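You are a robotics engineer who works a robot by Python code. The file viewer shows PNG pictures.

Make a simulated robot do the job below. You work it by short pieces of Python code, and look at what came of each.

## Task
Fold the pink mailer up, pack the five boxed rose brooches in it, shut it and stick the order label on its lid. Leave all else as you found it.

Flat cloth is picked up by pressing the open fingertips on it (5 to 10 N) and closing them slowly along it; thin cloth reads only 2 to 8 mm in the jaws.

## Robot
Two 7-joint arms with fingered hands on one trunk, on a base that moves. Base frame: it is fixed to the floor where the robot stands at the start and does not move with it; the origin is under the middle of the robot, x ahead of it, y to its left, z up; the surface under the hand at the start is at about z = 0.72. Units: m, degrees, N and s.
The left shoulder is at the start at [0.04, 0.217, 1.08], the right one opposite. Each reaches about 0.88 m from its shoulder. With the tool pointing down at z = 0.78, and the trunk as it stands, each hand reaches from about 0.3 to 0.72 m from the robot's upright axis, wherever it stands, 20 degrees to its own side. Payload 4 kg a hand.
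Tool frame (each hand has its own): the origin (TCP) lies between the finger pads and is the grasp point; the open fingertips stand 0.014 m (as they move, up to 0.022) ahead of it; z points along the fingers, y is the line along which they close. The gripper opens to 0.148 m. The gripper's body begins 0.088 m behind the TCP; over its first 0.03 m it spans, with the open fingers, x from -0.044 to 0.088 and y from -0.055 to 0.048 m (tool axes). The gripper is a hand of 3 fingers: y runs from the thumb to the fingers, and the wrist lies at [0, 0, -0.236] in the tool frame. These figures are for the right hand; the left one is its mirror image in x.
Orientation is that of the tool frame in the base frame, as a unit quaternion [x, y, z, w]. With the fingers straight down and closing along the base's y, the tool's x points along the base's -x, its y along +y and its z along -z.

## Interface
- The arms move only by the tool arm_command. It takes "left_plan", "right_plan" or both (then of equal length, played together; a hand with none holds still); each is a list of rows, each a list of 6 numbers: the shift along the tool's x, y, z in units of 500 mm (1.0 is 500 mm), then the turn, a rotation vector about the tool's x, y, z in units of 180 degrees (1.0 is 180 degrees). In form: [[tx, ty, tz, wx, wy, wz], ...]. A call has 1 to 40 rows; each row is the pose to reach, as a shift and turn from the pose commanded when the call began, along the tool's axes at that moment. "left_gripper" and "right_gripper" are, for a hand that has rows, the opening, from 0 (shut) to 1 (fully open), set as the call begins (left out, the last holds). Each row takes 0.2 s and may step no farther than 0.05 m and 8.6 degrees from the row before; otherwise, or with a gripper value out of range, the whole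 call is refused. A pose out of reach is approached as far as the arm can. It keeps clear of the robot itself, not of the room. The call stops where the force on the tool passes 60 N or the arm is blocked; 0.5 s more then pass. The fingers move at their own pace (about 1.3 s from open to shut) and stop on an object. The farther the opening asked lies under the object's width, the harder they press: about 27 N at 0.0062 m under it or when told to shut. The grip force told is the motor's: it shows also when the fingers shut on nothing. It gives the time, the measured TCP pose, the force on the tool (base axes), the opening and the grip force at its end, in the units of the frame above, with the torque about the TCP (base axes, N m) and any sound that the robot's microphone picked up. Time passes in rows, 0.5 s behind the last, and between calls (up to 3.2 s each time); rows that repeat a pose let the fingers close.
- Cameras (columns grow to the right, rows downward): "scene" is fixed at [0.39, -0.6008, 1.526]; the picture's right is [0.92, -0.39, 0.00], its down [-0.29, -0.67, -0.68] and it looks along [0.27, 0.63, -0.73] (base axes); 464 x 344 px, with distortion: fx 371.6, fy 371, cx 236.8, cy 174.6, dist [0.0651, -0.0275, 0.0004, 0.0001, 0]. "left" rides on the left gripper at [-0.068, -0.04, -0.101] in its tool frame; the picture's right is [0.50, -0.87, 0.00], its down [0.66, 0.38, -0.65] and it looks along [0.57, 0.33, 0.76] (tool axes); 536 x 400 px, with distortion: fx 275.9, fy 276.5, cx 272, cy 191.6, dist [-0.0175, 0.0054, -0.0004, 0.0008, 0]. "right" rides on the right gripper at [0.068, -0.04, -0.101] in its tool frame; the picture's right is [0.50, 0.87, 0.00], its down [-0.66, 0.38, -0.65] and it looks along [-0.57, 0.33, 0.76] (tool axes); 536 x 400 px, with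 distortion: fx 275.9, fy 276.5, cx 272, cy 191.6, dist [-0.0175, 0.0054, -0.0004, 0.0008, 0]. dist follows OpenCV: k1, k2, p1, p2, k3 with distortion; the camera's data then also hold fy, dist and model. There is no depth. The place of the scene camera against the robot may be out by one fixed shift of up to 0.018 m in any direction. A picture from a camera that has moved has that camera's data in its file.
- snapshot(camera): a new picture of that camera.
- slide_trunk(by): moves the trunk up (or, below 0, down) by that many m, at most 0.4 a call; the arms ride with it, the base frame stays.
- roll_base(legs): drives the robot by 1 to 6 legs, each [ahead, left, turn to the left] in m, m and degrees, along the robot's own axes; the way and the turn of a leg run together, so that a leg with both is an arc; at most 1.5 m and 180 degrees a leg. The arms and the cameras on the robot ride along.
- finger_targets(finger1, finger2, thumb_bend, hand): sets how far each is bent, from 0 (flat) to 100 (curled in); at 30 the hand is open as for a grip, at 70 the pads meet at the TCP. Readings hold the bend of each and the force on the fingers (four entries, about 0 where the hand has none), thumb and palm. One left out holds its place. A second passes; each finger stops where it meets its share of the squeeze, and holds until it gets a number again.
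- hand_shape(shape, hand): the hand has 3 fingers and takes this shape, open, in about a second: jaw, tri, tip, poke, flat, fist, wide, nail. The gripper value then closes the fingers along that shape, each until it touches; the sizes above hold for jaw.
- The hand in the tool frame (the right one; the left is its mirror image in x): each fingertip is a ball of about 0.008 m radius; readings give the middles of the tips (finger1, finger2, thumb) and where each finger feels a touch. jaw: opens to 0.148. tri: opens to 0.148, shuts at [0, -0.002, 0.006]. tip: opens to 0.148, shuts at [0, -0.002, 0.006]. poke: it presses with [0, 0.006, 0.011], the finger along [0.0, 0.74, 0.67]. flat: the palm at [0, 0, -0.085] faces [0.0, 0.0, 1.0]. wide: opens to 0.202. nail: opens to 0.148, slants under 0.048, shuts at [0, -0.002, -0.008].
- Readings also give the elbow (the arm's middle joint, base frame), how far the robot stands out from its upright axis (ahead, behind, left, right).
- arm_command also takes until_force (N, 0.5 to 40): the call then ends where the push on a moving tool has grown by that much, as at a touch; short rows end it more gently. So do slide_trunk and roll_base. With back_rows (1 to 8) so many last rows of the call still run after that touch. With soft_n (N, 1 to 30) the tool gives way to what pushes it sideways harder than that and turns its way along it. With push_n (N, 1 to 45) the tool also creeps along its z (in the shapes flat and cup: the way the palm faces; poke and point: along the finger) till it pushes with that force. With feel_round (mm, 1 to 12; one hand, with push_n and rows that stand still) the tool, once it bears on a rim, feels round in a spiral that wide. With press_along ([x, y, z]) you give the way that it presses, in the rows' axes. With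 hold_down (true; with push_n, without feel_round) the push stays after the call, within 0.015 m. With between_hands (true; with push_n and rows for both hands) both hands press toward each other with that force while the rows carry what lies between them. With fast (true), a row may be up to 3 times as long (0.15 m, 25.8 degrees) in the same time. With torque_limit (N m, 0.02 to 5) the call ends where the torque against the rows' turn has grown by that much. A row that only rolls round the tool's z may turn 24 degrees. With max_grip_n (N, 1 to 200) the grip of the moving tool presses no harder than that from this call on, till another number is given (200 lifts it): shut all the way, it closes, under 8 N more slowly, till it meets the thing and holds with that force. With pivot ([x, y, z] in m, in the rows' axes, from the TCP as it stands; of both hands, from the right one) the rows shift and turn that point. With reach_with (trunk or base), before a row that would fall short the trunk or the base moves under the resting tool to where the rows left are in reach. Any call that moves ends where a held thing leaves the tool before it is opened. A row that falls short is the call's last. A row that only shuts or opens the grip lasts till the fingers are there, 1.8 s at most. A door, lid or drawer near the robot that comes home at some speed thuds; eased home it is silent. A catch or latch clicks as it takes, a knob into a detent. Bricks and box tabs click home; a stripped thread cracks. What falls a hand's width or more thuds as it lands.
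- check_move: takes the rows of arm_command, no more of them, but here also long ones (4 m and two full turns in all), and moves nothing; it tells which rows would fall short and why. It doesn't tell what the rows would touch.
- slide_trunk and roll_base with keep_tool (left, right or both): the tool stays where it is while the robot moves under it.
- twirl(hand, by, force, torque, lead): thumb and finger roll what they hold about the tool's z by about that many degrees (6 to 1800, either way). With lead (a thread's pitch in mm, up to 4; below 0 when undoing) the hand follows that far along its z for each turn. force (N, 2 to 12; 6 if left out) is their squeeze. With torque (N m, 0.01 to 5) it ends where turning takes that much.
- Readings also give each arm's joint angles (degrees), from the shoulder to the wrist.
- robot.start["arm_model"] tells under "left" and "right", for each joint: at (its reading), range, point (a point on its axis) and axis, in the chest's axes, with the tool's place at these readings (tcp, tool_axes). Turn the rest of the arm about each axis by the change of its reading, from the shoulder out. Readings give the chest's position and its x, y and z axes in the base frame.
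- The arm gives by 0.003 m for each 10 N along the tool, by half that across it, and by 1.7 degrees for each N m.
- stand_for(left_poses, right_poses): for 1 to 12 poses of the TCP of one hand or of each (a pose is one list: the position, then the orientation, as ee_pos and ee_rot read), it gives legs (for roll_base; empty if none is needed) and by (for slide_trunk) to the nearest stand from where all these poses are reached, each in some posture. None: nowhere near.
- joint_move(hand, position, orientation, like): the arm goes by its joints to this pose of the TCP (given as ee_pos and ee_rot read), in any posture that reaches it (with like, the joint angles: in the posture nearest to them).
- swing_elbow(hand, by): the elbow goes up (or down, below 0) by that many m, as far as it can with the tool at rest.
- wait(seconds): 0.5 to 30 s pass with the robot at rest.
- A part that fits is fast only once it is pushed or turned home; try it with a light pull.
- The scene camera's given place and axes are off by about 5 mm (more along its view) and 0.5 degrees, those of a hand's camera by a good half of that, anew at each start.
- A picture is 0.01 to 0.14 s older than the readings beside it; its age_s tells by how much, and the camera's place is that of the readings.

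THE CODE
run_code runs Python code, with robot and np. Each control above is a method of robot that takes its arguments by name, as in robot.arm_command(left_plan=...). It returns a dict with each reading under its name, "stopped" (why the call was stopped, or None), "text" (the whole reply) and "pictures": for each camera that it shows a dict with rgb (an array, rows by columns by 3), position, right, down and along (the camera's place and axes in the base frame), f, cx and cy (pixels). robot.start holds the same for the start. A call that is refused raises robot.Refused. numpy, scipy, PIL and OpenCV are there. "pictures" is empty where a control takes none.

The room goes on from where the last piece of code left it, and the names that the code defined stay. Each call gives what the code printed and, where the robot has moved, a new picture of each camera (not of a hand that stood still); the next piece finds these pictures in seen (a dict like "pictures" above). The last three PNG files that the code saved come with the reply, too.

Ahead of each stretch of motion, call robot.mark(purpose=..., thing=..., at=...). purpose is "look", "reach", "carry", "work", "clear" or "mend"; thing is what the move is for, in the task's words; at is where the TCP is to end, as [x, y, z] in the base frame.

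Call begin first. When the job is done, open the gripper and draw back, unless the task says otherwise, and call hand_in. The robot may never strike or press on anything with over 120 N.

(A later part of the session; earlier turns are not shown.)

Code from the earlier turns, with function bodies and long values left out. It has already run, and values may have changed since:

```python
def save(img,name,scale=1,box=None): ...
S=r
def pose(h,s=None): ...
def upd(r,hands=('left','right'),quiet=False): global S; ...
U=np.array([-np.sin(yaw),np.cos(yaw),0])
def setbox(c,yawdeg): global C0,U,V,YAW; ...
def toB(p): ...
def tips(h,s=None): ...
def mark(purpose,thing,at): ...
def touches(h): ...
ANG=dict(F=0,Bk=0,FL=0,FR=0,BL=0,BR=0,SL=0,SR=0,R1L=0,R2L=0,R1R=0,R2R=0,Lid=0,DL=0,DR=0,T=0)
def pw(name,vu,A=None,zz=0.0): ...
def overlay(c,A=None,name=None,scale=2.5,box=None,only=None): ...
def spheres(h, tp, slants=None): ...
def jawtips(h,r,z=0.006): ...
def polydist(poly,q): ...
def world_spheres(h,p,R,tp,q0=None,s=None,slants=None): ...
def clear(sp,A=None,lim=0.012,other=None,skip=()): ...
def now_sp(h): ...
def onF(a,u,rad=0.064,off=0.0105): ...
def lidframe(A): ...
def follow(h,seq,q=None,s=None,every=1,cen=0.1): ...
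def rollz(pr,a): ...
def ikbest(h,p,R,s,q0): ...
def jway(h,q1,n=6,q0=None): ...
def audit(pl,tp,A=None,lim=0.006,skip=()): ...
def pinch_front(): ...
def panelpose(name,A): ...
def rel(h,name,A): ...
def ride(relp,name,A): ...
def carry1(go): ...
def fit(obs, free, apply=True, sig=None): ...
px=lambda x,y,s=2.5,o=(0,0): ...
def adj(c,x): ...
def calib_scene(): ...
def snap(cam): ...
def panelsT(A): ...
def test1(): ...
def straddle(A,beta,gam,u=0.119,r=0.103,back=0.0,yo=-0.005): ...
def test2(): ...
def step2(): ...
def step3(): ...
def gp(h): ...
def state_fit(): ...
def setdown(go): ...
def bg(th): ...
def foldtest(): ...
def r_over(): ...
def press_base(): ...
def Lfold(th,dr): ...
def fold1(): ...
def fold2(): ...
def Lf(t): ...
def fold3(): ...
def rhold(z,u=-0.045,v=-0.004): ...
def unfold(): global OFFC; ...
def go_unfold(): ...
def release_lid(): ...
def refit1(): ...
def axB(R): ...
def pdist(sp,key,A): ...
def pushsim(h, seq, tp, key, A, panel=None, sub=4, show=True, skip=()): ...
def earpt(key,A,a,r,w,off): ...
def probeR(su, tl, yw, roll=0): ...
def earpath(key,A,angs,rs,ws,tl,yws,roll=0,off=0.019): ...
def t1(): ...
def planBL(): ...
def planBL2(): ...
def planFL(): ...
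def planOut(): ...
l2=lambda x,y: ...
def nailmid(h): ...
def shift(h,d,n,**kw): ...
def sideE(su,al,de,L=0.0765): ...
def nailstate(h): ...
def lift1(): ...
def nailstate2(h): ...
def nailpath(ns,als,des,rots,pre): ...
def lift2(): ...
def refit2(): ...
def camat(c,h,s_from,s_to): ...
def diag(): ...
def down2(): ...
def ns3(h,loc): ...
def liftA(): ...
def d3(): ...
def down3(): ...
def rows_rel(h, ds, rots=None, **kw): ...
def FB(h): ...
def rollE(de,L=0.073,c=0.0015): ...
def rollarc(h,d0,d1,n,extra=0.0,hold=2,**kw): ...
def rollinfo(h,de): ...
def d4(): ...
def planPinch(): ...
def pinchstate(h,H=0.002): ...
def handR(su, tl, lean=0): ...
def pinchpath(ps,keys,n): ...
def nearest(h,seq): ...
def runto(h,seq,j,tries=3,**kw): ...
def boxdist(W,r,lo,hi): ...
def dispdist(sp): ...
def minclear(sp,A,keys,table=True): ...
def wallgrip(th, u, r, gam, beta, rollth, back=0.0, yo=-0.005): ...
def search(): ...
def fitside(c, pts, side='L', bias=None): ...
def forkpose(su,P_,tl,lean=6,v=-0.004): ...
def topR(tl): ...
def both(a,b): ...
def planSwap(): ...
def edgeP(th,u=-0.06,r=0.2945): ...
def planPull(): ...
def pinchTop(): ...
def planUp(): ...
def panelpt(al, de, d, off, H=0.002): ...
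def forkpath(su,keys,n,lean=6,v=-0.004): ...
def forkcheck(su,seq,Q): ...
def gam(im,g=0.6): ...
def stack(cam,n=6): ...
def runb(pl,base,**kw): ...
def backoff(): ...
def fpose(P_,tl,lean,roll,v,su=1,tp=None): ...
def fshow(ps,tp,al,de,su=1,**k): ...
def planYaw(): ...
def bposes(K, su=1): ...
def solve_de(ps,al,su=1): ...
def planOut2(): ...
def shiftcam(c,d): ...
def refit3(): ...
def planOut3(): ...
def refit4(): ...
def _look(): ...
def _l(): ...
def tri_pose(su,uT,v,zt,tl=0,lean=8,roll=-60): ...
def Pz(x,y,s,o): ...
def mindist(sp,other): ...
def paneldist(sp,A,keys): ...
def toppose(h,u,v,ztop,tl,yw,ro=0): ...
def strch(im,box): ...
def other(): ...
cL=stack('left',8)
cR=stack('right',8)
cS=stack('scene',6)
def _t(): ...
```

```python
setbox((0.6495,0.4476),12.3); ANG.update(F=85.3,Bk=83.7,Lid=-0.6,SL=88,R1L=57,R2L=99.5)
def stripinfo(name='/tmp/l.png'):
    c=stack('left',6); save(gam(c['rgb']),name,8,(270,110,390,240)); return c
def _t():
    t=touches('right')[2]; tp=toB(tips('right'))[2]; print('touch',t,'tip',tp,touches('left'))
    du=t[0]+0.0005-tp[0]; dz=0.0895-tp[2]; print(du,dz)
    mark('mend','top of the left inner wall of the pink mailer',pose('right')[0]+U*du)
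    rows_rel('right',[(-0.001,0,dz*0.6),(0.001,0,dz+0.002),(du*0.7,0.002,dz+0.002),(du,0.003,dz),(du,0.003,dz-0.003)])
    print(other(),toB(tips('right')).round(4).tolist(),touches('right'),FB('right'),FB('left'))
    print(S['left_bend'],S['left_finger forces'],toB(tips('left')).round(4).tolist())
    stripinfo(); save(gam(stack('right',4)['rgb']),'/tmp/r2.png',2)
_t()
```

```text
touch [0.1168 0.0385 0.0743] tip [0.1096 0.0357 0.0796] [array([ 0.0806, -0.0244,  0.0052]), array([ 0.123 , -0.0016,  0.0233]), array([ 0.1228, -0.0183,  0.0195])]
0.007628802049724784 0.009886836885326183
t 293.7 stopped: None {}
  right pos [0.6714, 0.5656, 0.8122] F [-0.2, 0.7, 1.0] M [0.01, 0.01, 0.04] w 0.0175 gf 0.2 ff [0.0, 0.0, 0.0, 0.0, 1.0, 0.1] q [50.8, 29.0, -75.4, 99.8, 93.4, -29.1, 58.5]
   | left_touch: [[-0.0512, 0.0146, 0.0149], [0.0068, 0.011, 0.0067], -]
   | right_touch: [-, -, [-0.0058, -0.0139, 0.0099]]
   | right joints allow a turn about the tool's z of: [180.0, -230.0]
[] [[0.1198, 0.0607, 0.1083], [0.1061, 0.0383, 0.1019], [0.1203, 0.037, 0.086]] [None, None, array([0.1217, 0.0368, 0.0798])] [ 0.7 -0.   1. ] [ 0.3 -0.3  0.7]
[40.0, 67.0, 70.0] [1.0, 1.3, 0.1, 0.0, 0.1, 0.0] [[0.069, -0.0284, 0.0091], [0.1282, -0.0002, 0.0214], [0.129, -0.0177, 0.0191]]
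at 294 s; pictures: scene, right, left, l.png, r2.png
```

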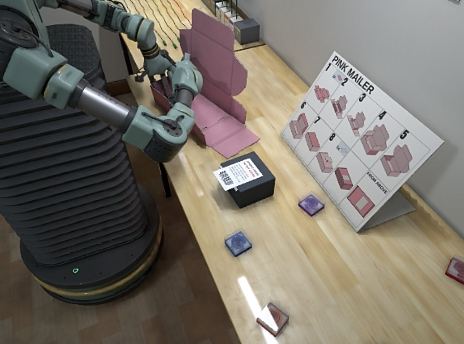

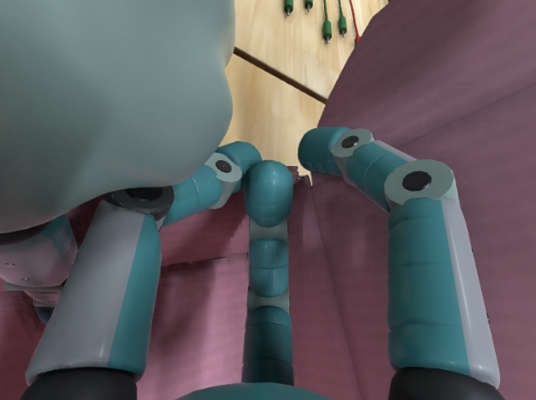

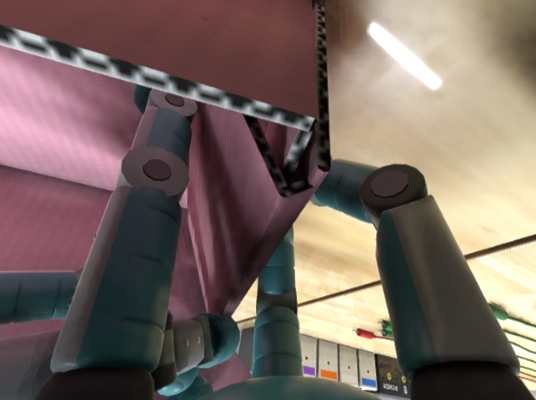

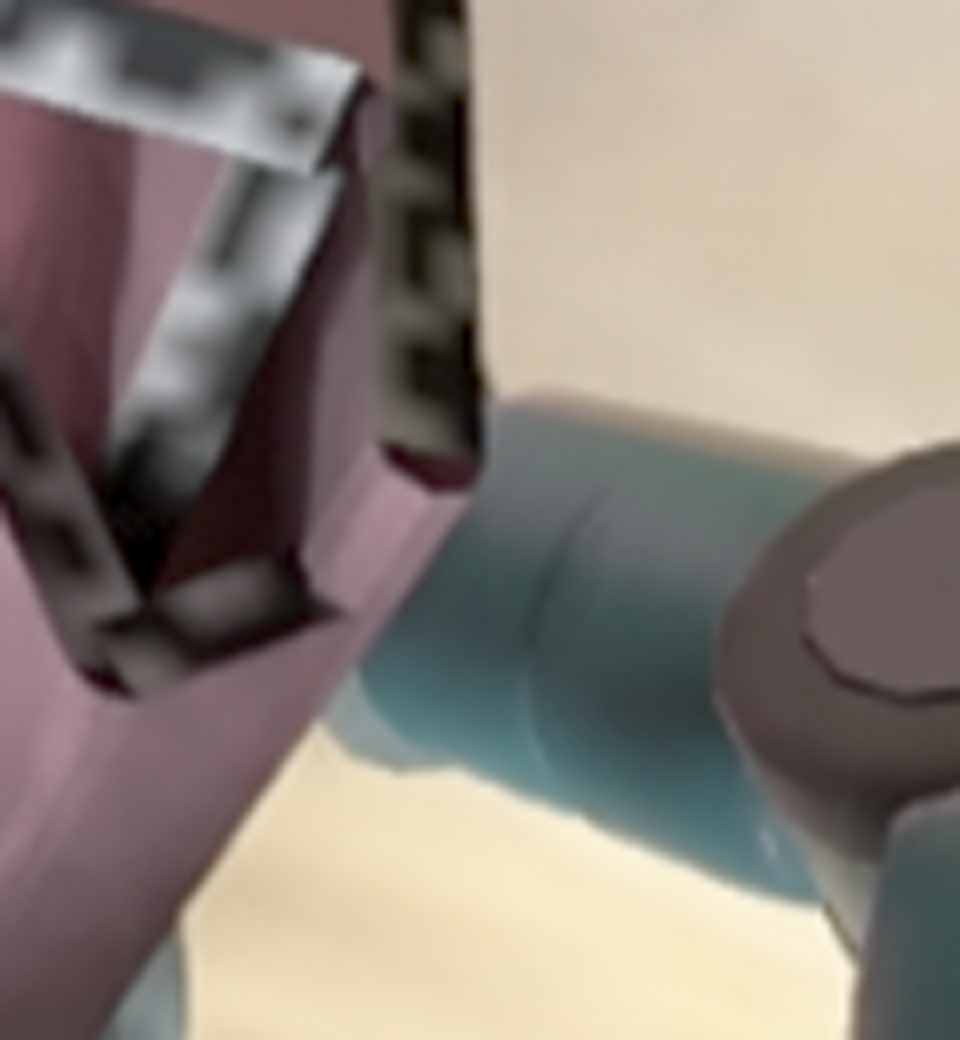

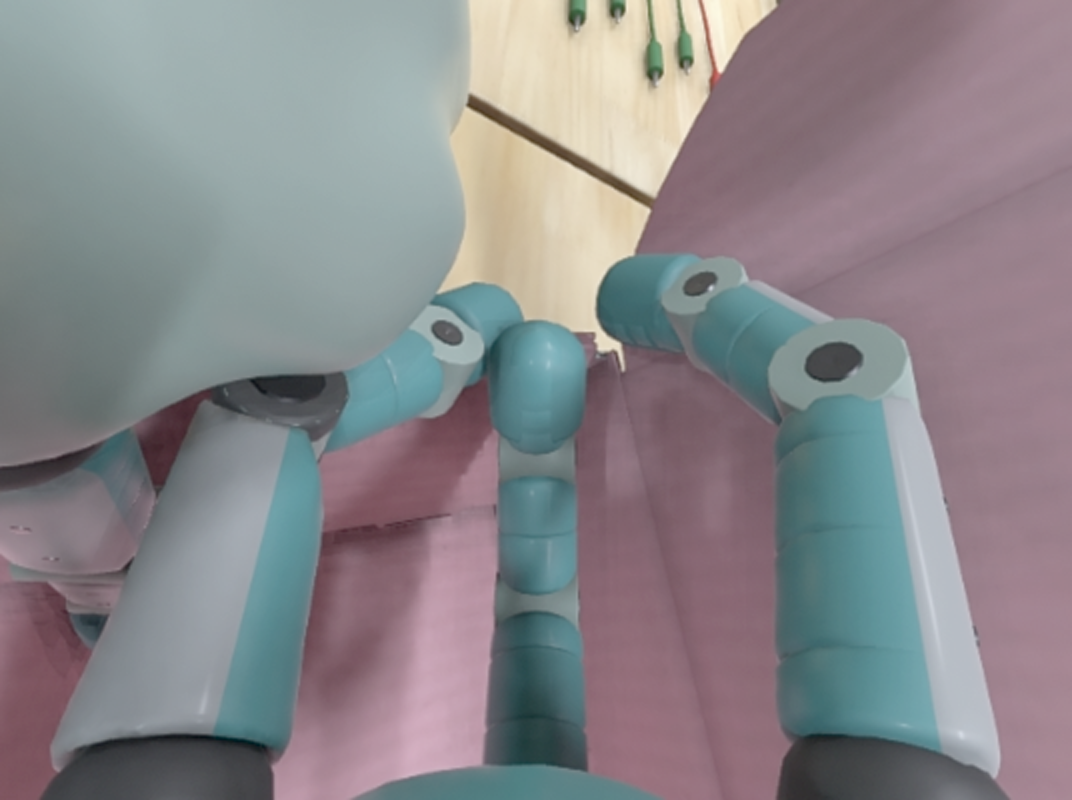

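```python
def _t():
    rows_rel('right',[(-0.0005*i,-0.0004*i,-0.003*i) for i in range(1,9)])
    print(other(),toB(tips('right')).round(4).tolist(),touches('right'),FB('right'),FB('left'))
    print(S['left_bend'],S['left_finger forces'],toB(tips('left')).round(4).tolist())
    c=stack('left',6); save(gam(c['rgb']),'/tmp/l.png',8,(240,100,360,230)); save(gam(stack('right',4)['rgb']),'/tmp/r2.png',2)
    overlay(stack('scene',4),ANG,'/tmp/o.png',6,(110,0,310,180))
_t()
```

```text
t 295.9 stopped: None {}
  right pos [0.671, 0.5649, 0.8085] F [2.1, 0.8, 35.2] M [0.31, 0.39, -0.03] w 0.0167 gf 17.1 ff [0.1, 0.0, 0.0, 0.0, 34.3, 0.0] q [48.6, 28.8, -73.8, 98.0, 98.4, -28.0, 51.6]
   | left_touch: [[-0.0523, 0.0152, 0.0202], [0.0071, 0.0122, 0.007], -]
   | right_touch: [-, -, [-0.005, -0.0123, 0.0097]]
   | right joints allow a turn about the tool's z of: [180.0, -220.0]
[] [[0.1185, 0.0601, 0.105], [0.1052, 0.0376, 0.098], [0.1178, 0.0375, 0.084]] [None, None, array([0.1211, 0.0379, 0.0774])] [ 0.3  2.2 35.2] [ 0.8 -0.5 -0.2]
[41.0, 66.0, 71.0] [0.5, 1.4, 0.0, 0.0, 0.0, 0.0] [[0.0706, -0.0296, 0.0086], [0.1295, 0.0006, 0.0225], [0.1293, -0.019, 0.0199]]
at 296 s; pictures: scene, right, l.png, r2.png, o.png
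```

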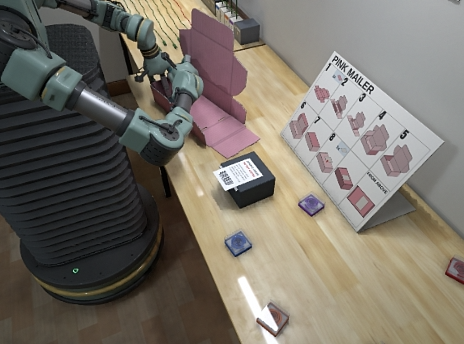

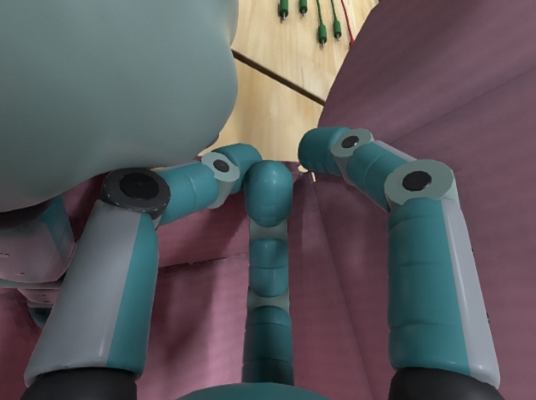

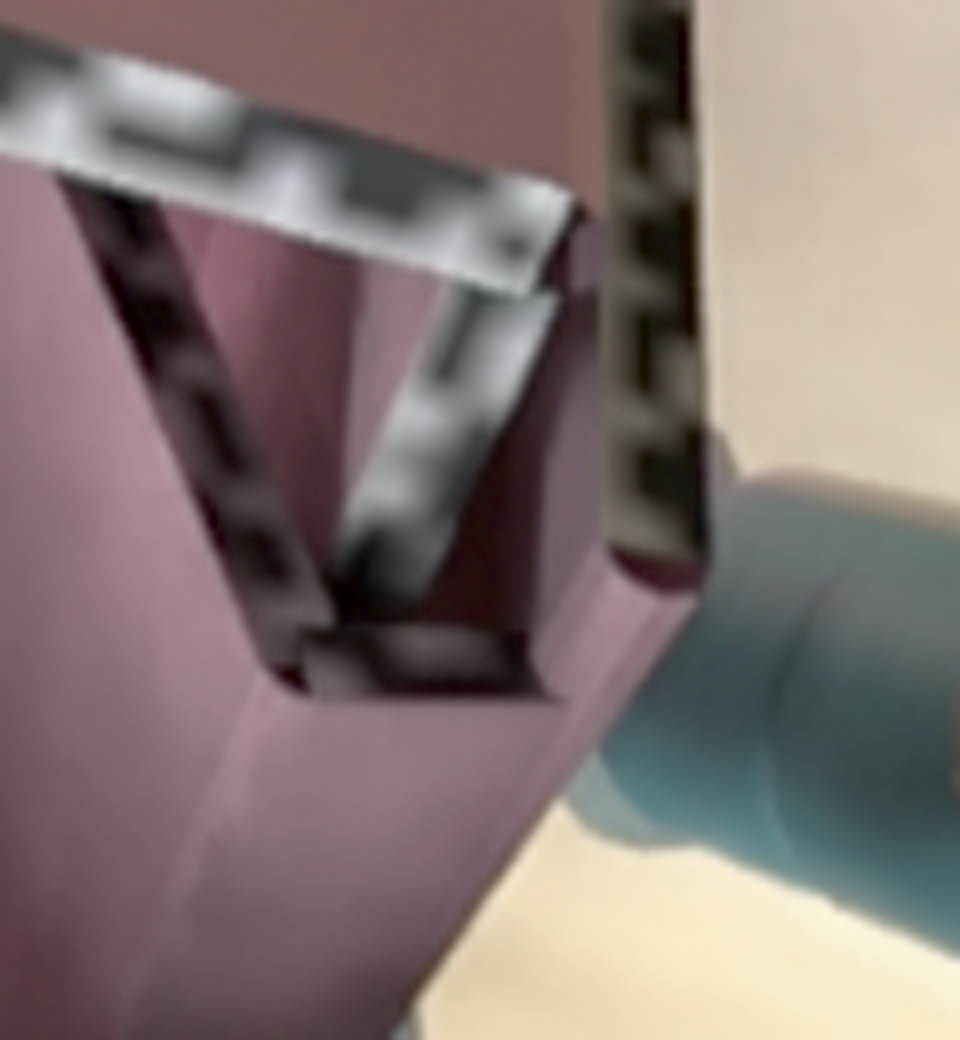

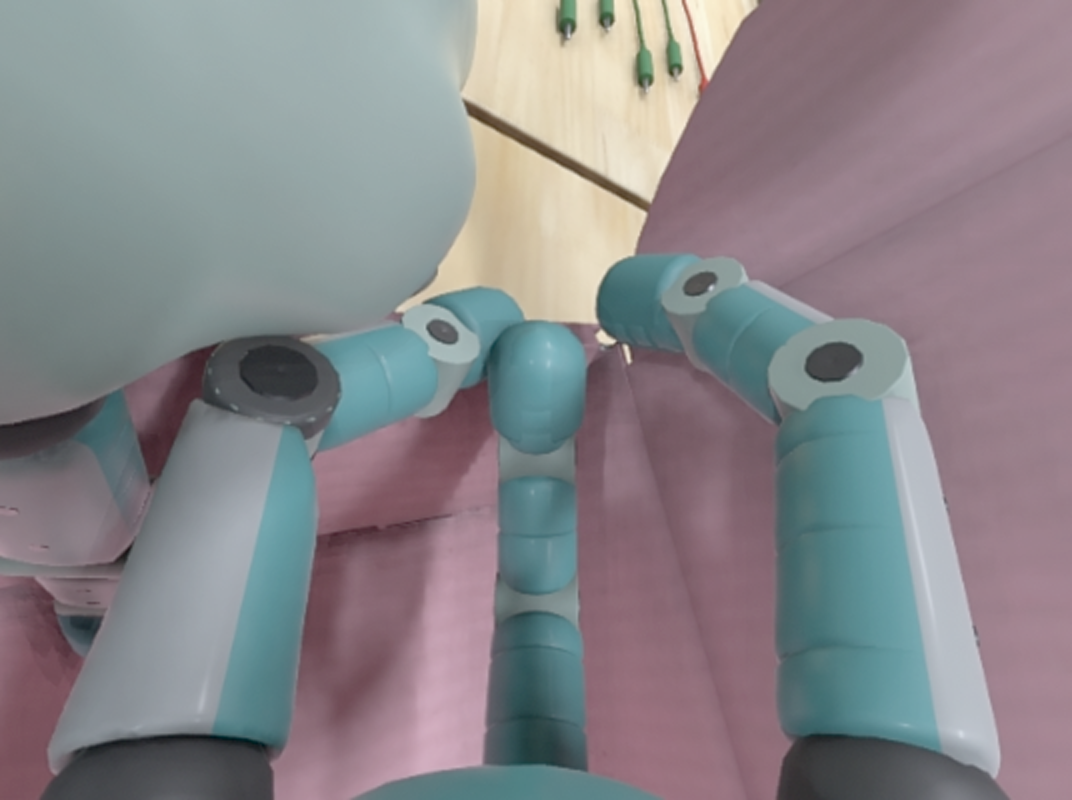

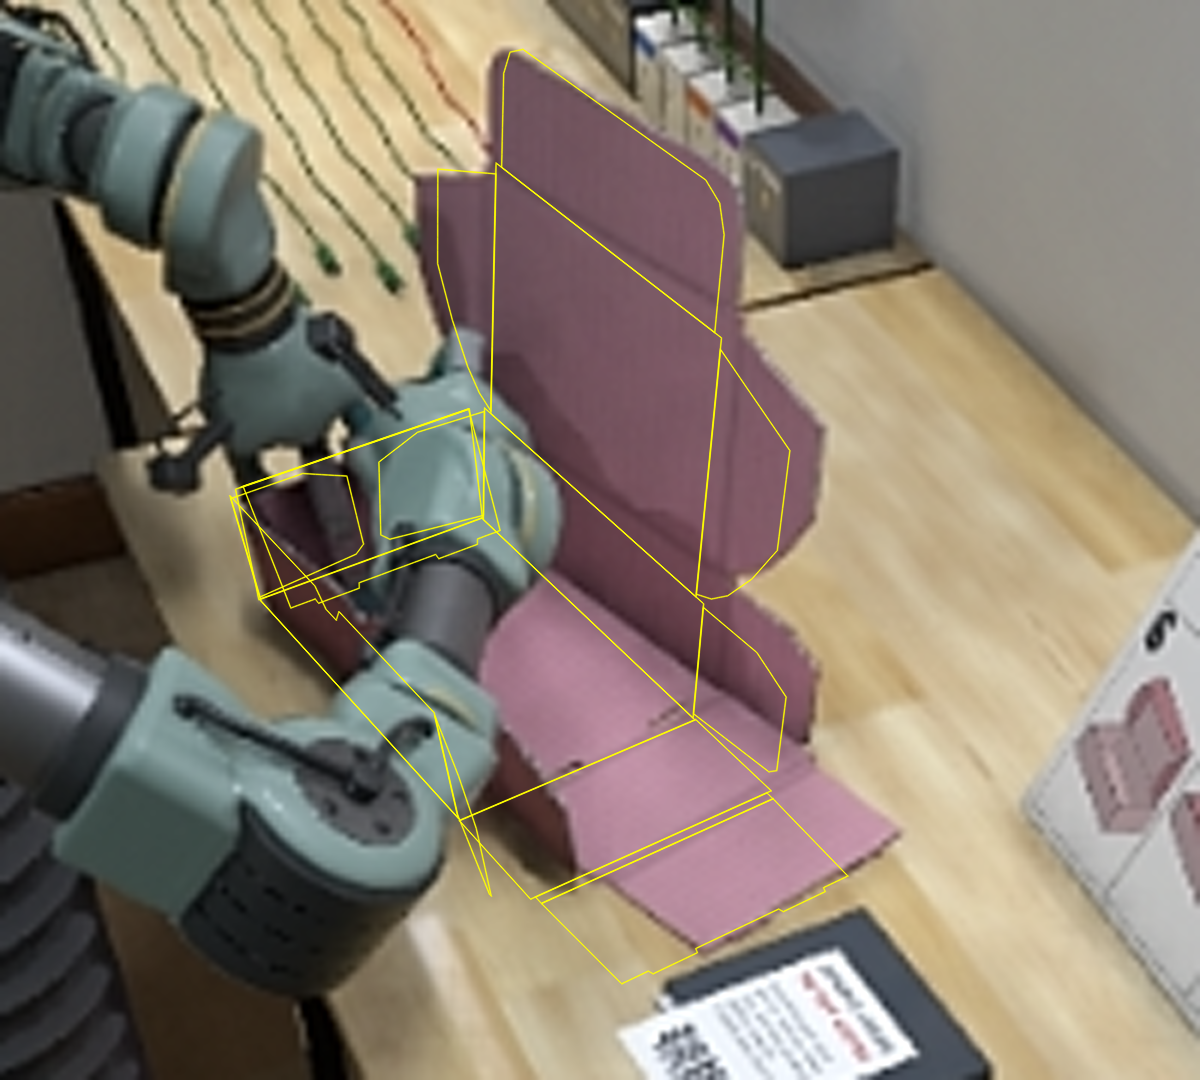

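```python
def _t():
    rows_rel('right',[(-0.0004*i,-0.0003*i,-0.0025*i) for i in range(1,5)]+[(-0.0016,-0.0012,-0.01)])
    print(other(),toB(tips('right')).round(4).tolist(),touches('right'),FB('right'),FB('left'))
    print(S['left_bend'],S['left_finger forces'],toB(tips('left')).round(4).tolist())
    global cL,cR,cS
    cL=stack('left',6); save(gam(cL['rgb']),'/tmp/l.png',8,(240,100,360,230)); cR=stack('right',4); save(gam(cR['rgb']),'/tmp/r2.png',2.5)
    save(gam(cL['rgb']),'/tmp/l2.png',2.5); cS=stack('scene',4)
_t()
```

```text
t 297.0 stopped: stopped in row 3 (left hand): the held thing left the tool; the commanded pose is now the measured one {}
  right pos [0.6732, 0.5644, 0.8101] F [2.8, -1.4, 6.8] M [0.03, 0.1, -0.01] w 0.021 gf 3.9 ff [0.0, 0.0, 0.1, 0.0, 7.4, 0.0] q [48.1, 29.0, -73.0, 98.3, 99.5, -27.9, 50.5]
   | left_touch: [[-0.0591, 0.016, 0.0171], [0.0045, 0.0077, 0.0049], -]
   | right_touch: [-, -, [-0.0046, -0.0187, 0.0104]]
   | right joints allow a turn about the tool's z of: [180.0, -220.0]
   | stopped in row 3 (left hand): the held thing left the tool; the commanded pose is now the measured one
['stopped in row 3 (left hand): the held thing left the tool; the commanded pose is now the measured one'] [[0.1172, 0.0622, 0.1067], [0.104, 0.0397, 0.0995], [0.1207, 0.0344, 0.0848]] [None, None, array([0.1234, 0.0343, 0.0788])] [-2.   2.4  6.8] [ 1.9 -1.   1.4]
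[39.0, 70.0, 70.0] [1.4, 2.6, 0.0, 0.0, 0.1, 0.0] [[0.0652, -0.0327, 0.0092], [0.1285, -0.0035, 0.0232], [0.1291, -0.0173, 0.0183]]
at 298 s; pictures: scene, left, l.png, r2.png, l2.png
```

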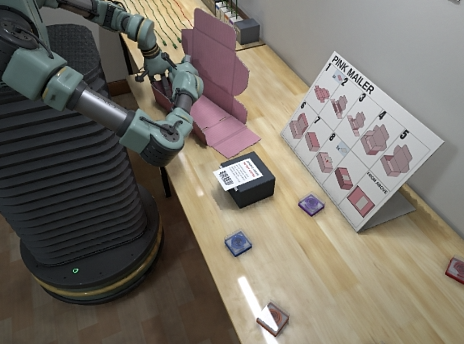

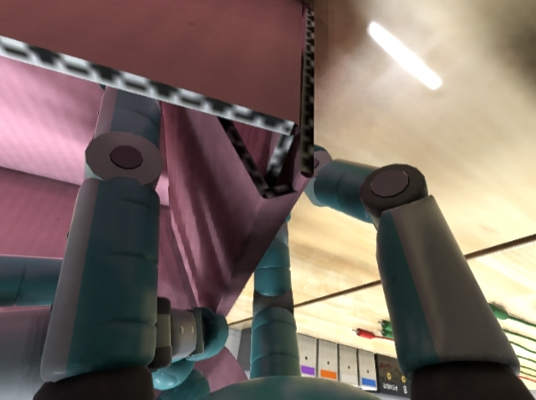

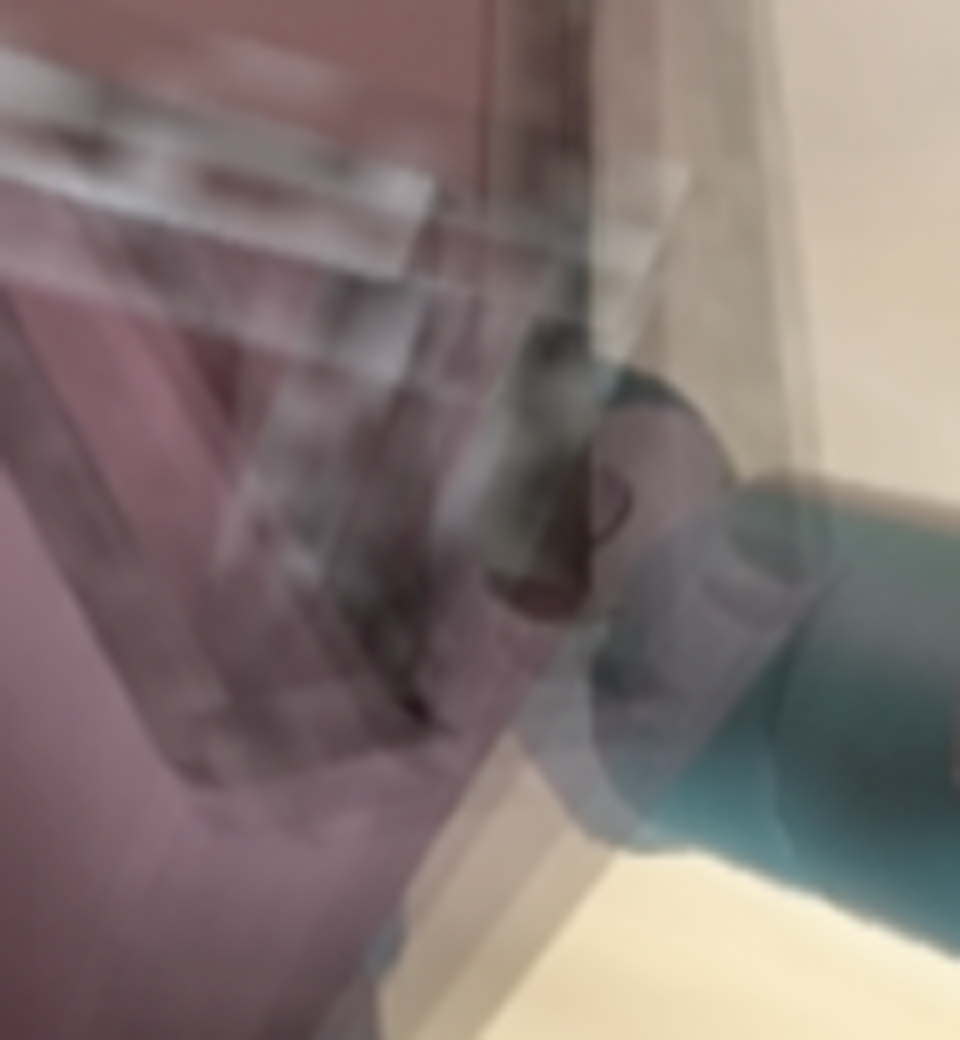

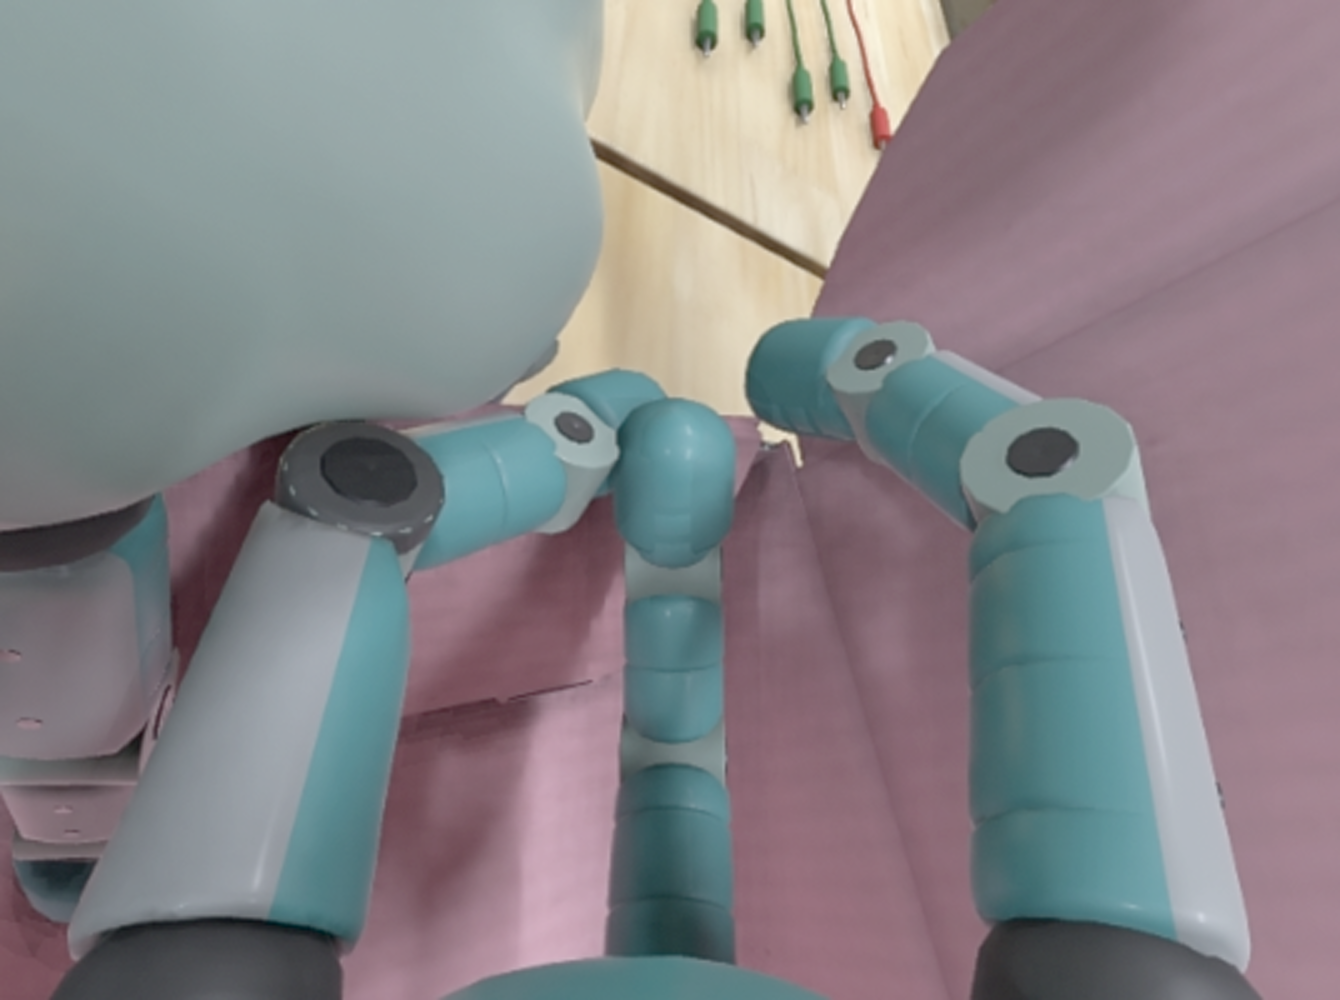

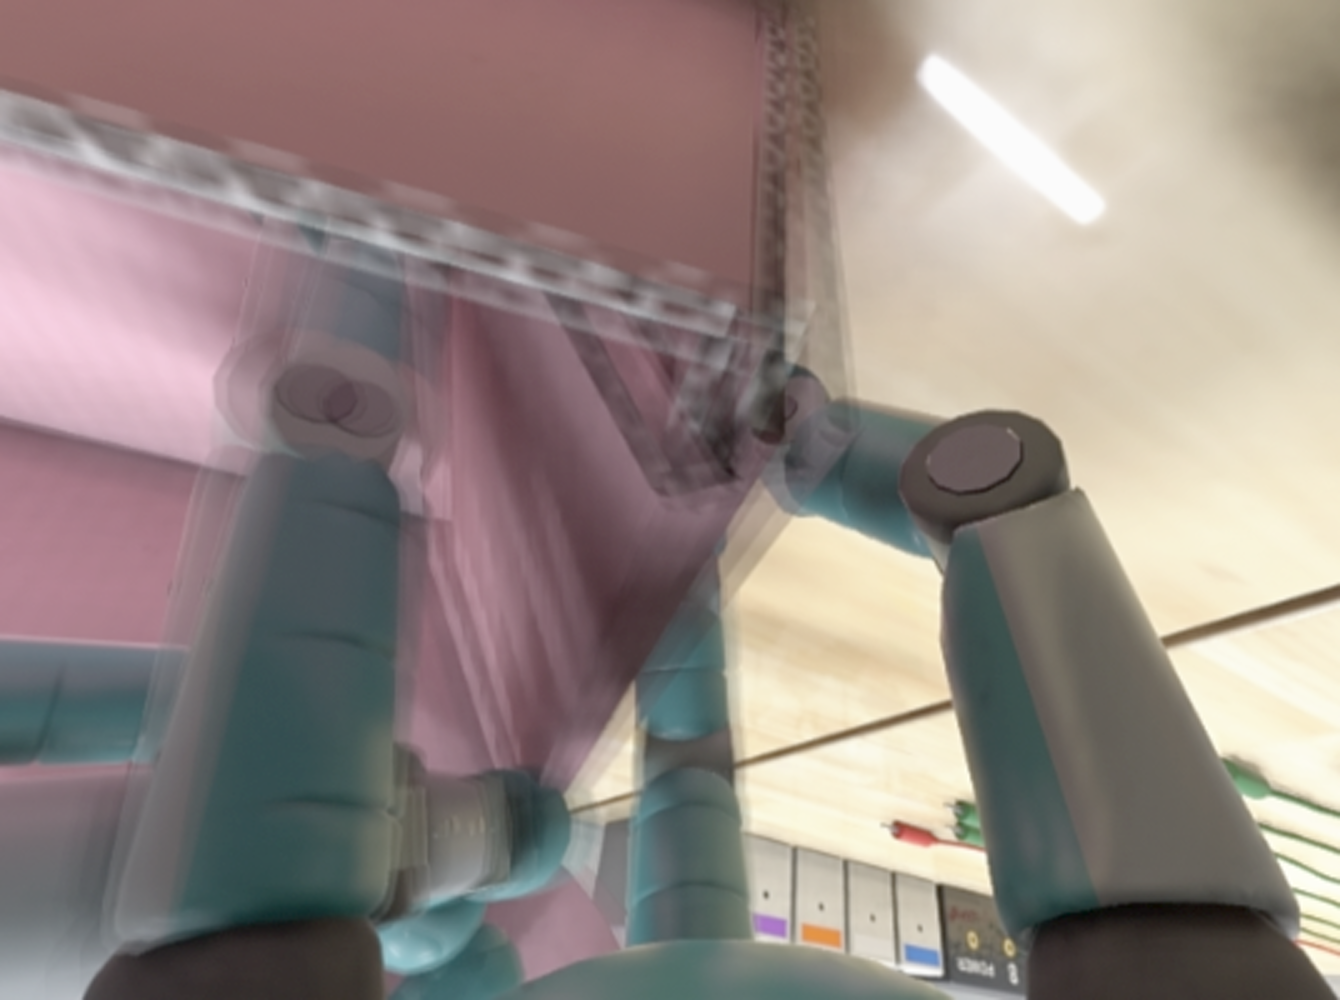

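```python
def _t():
    global cL,cR,cS
    upd(robot.finger_targets(finger1=37,finger2=56,thumb_bend=56,hand='left'),('left','right'))
    print(other(),S['left_bend'],S['left_finger forces'],toB(tips('left')).round(4).tolist(),touches('left'))
    snap('left')
    cL=stack('left',6); cR=stack('right',6); cS=stack('scene',6)
    save(gam(cL['rgb']),'/tmp/l.png',2.5); save(gam(cR['rgb']),'/tmp/r.png',2.5); save(gam(cS['rgb']),'/tmp/o.png',6,(110,0,310,180))
_t()
```

```text
t 299.2 stopped: None {}
  left pos [0.6099, 0.5656, 0.748] F [-1.0, -1.2, -0.3] M [-0.01, 0.01, 0.01] w 0.0924 gf 0.1 ff [0.3, 0.1, 0.0, 0.1, 0.0, 0.0] q [49.7, 26.4, -70.3, 121.1, 93.9, -134.2, 103.7]
  right pos [0.6709, 0.564, 0.8101] F [1.0, -1.1, 6.7] M [0.05, 0.11, 0.0] w 0.0216 gf 3.8 ff [0.1, 0.0, 0.0, 0.0, 7.5, 0.0] q [48.2, 29.1, -73.2, 98.6, 98.8, -27.8, 51.1]
   | left_mean force: [-0.54, 0.43, 0.09]
   | left_touch: [[-0.0668, 0.0367, -0.0113], -, -]
   | right_mean force: [0.96, -0.24, 5.32]
   | right_touch: [-, -, [-0.0065, -0.0186, 0.0087]]
[] [26.0, 55.0, 56.0] [0.3, 0.1, 0.0, 0.1, 0.0, 0.0] [[0.0382, -0.0253, 0.0225], [0.1361, 0.0194, 0.027], [0.1442, -0.0382, 0.0134]] [array([ 0.0489, -0.0287,  0.0363]), None, None]
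at 302 s; pictures: scene, left, l.png, r.png, o.png
```

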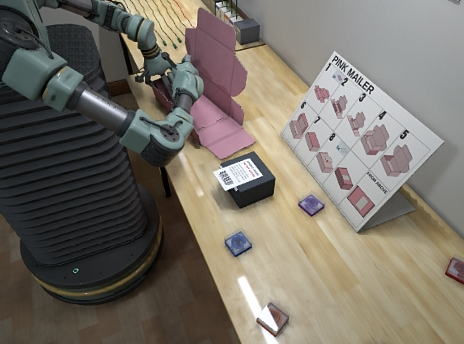

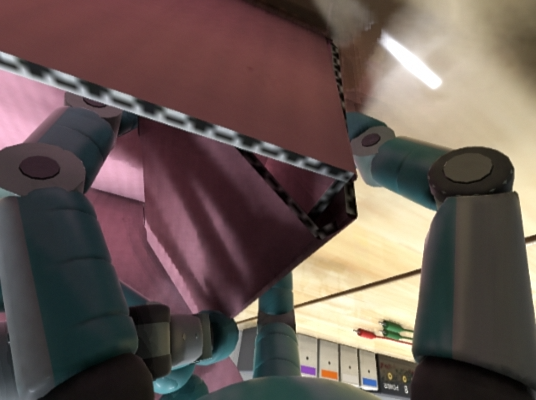

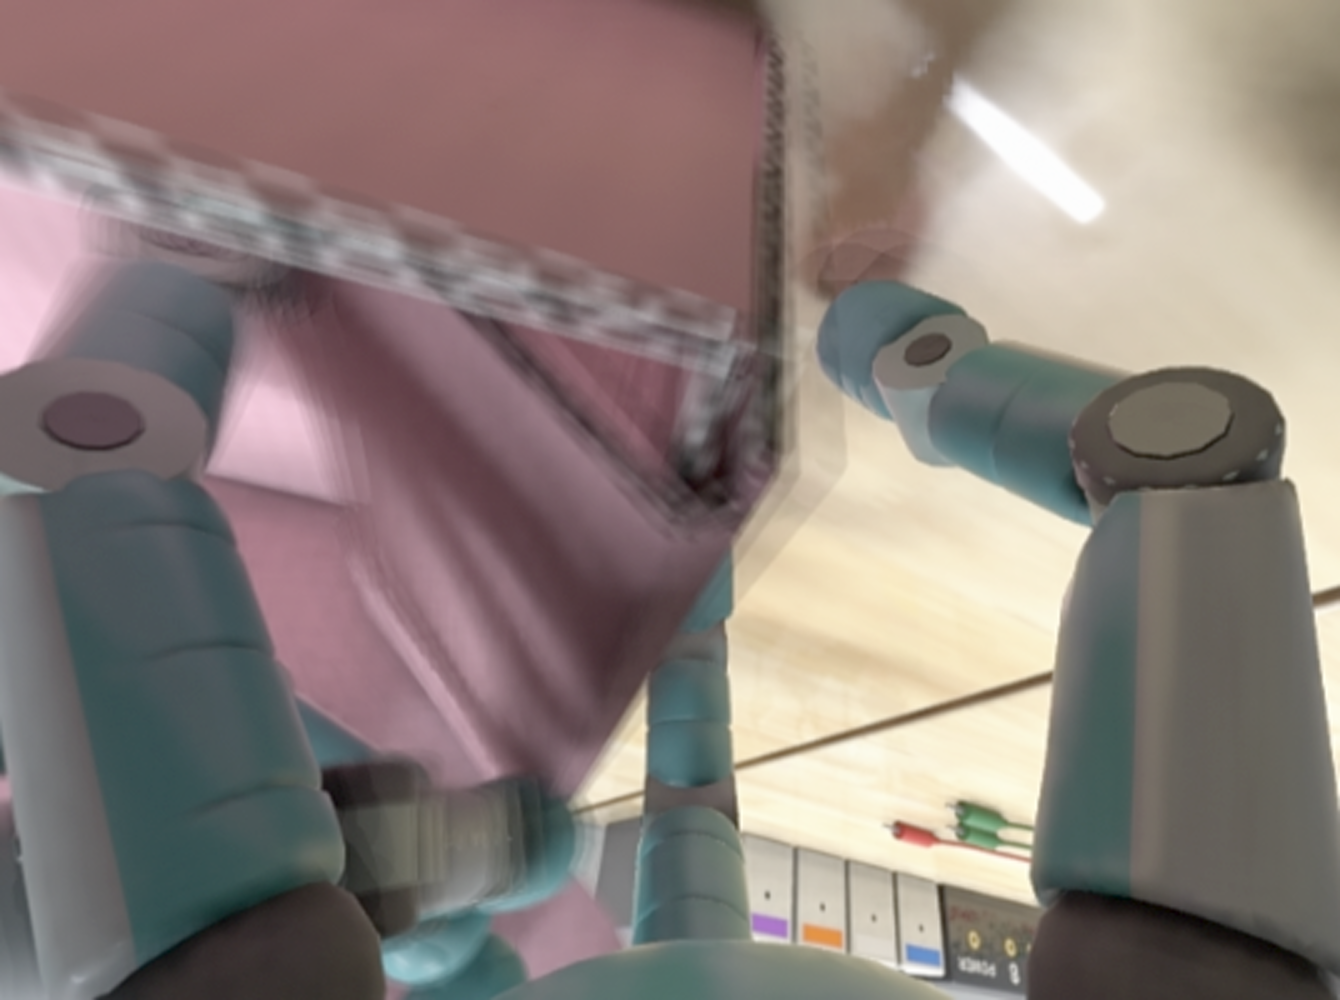

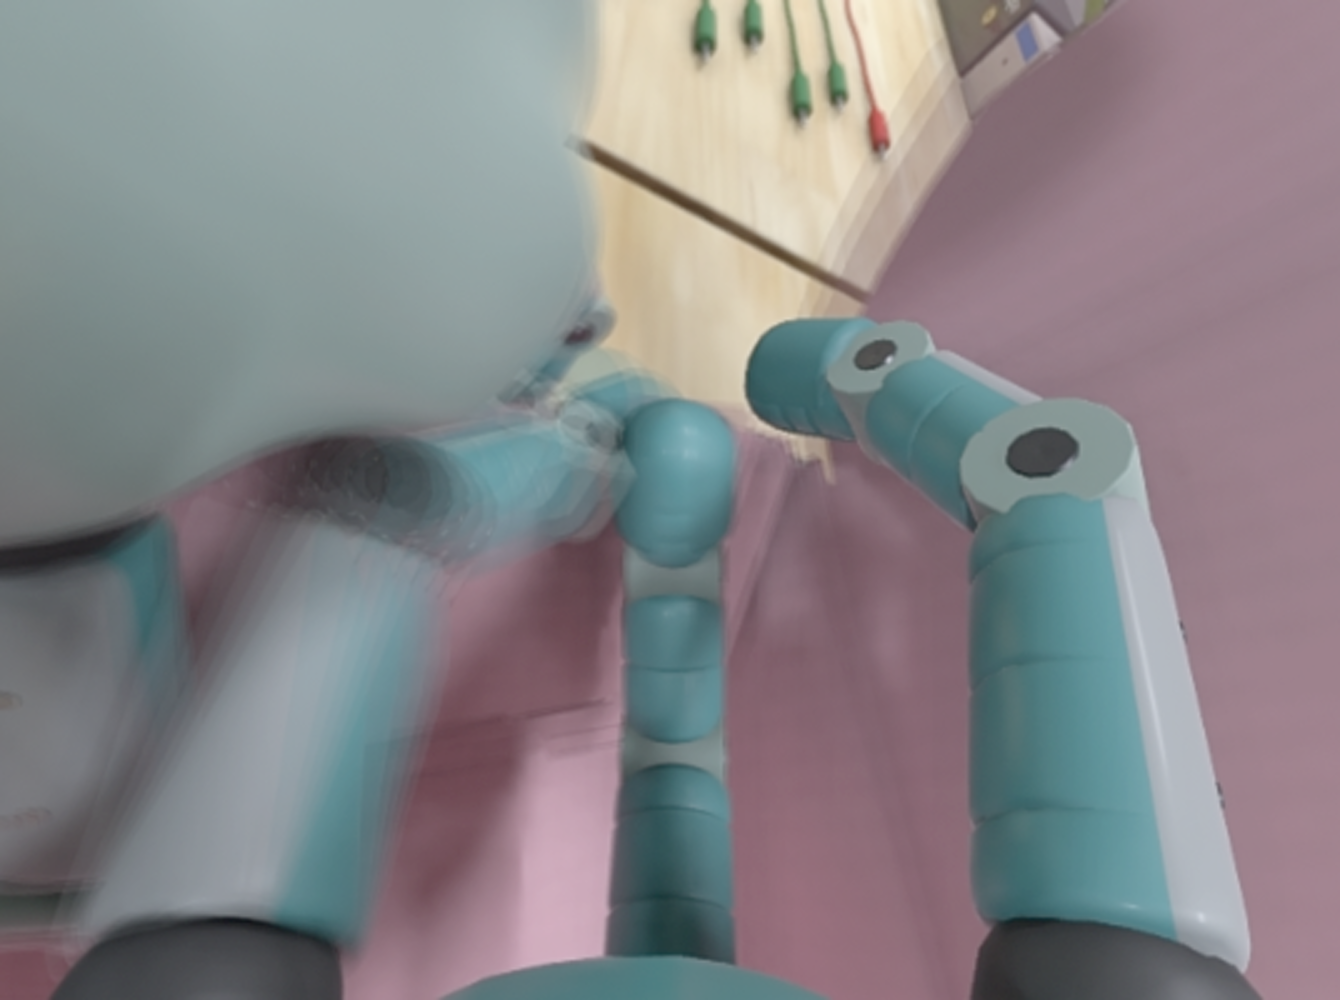

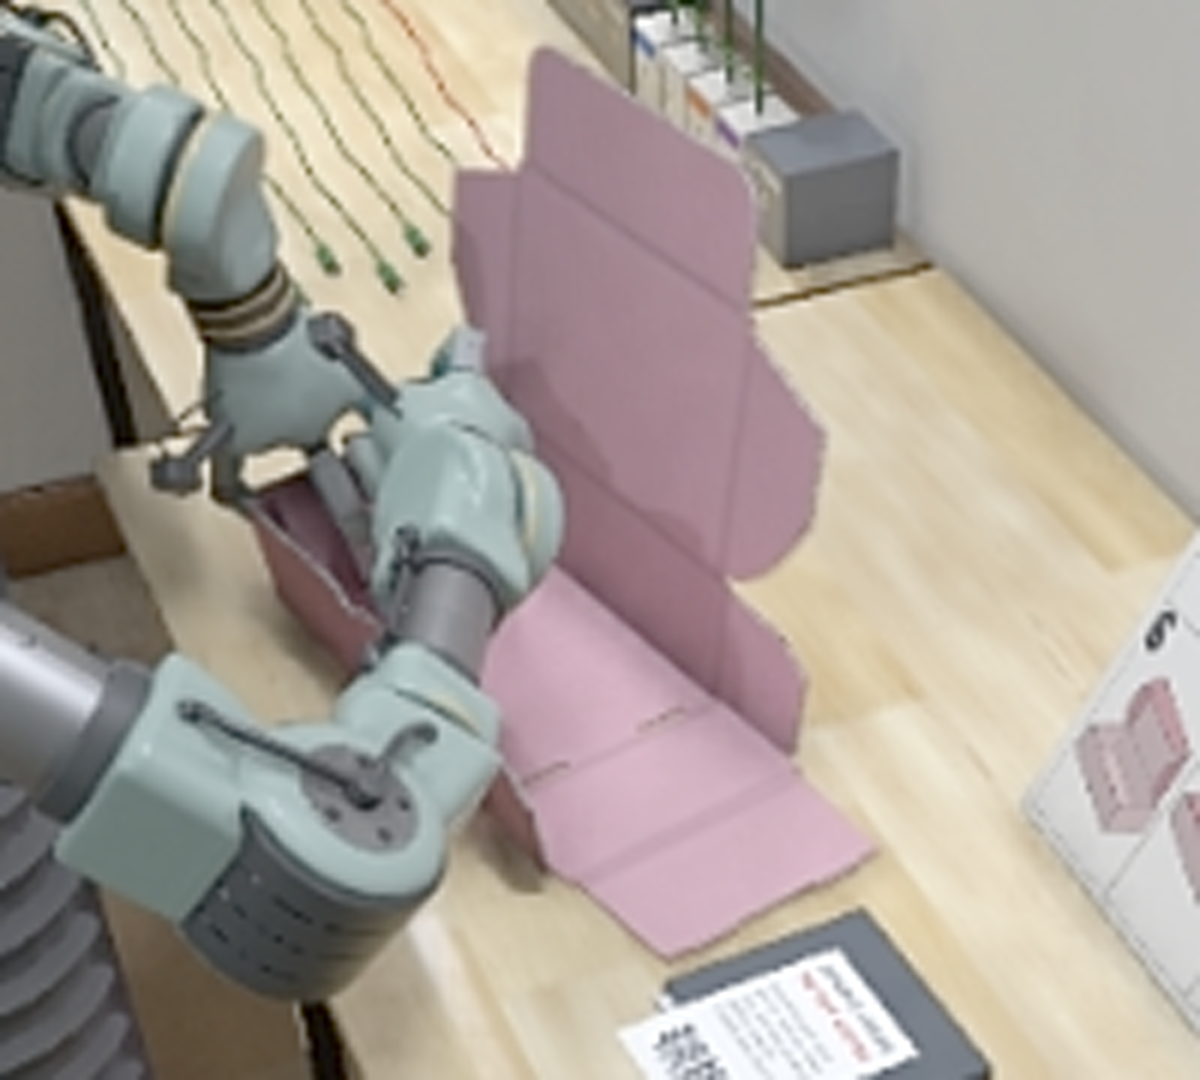

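```python
def _t():
    global cL,cR,cS,S
    for i in range(2):
        r=robot.snapshot(camera='left'); print(r.get('t'),{k:v for k,v in r.items() if k in ('left_bend','right_bend','left_finger forces','right_finger forces','right_force','left_force')})
    print(list(r.keys())); print(r['text'][:600])
    cL=snap('left'); cR=snap('right'); cS=snap('scene')
    save(gam(cL['rgb']),'/tmp/l.png',2.5); save(gam(cR['rgb']),'/tmp/r.png',2.5); save(gam(cS['rgb']),'/tmp/o.png',6,(110,0,310,180))
_t()
```

```text
None {}
None {}
['stopped', 'text', 'taken', 'pictures']
taken
at 302 s; pictures: l.png, r.png, o.png
```

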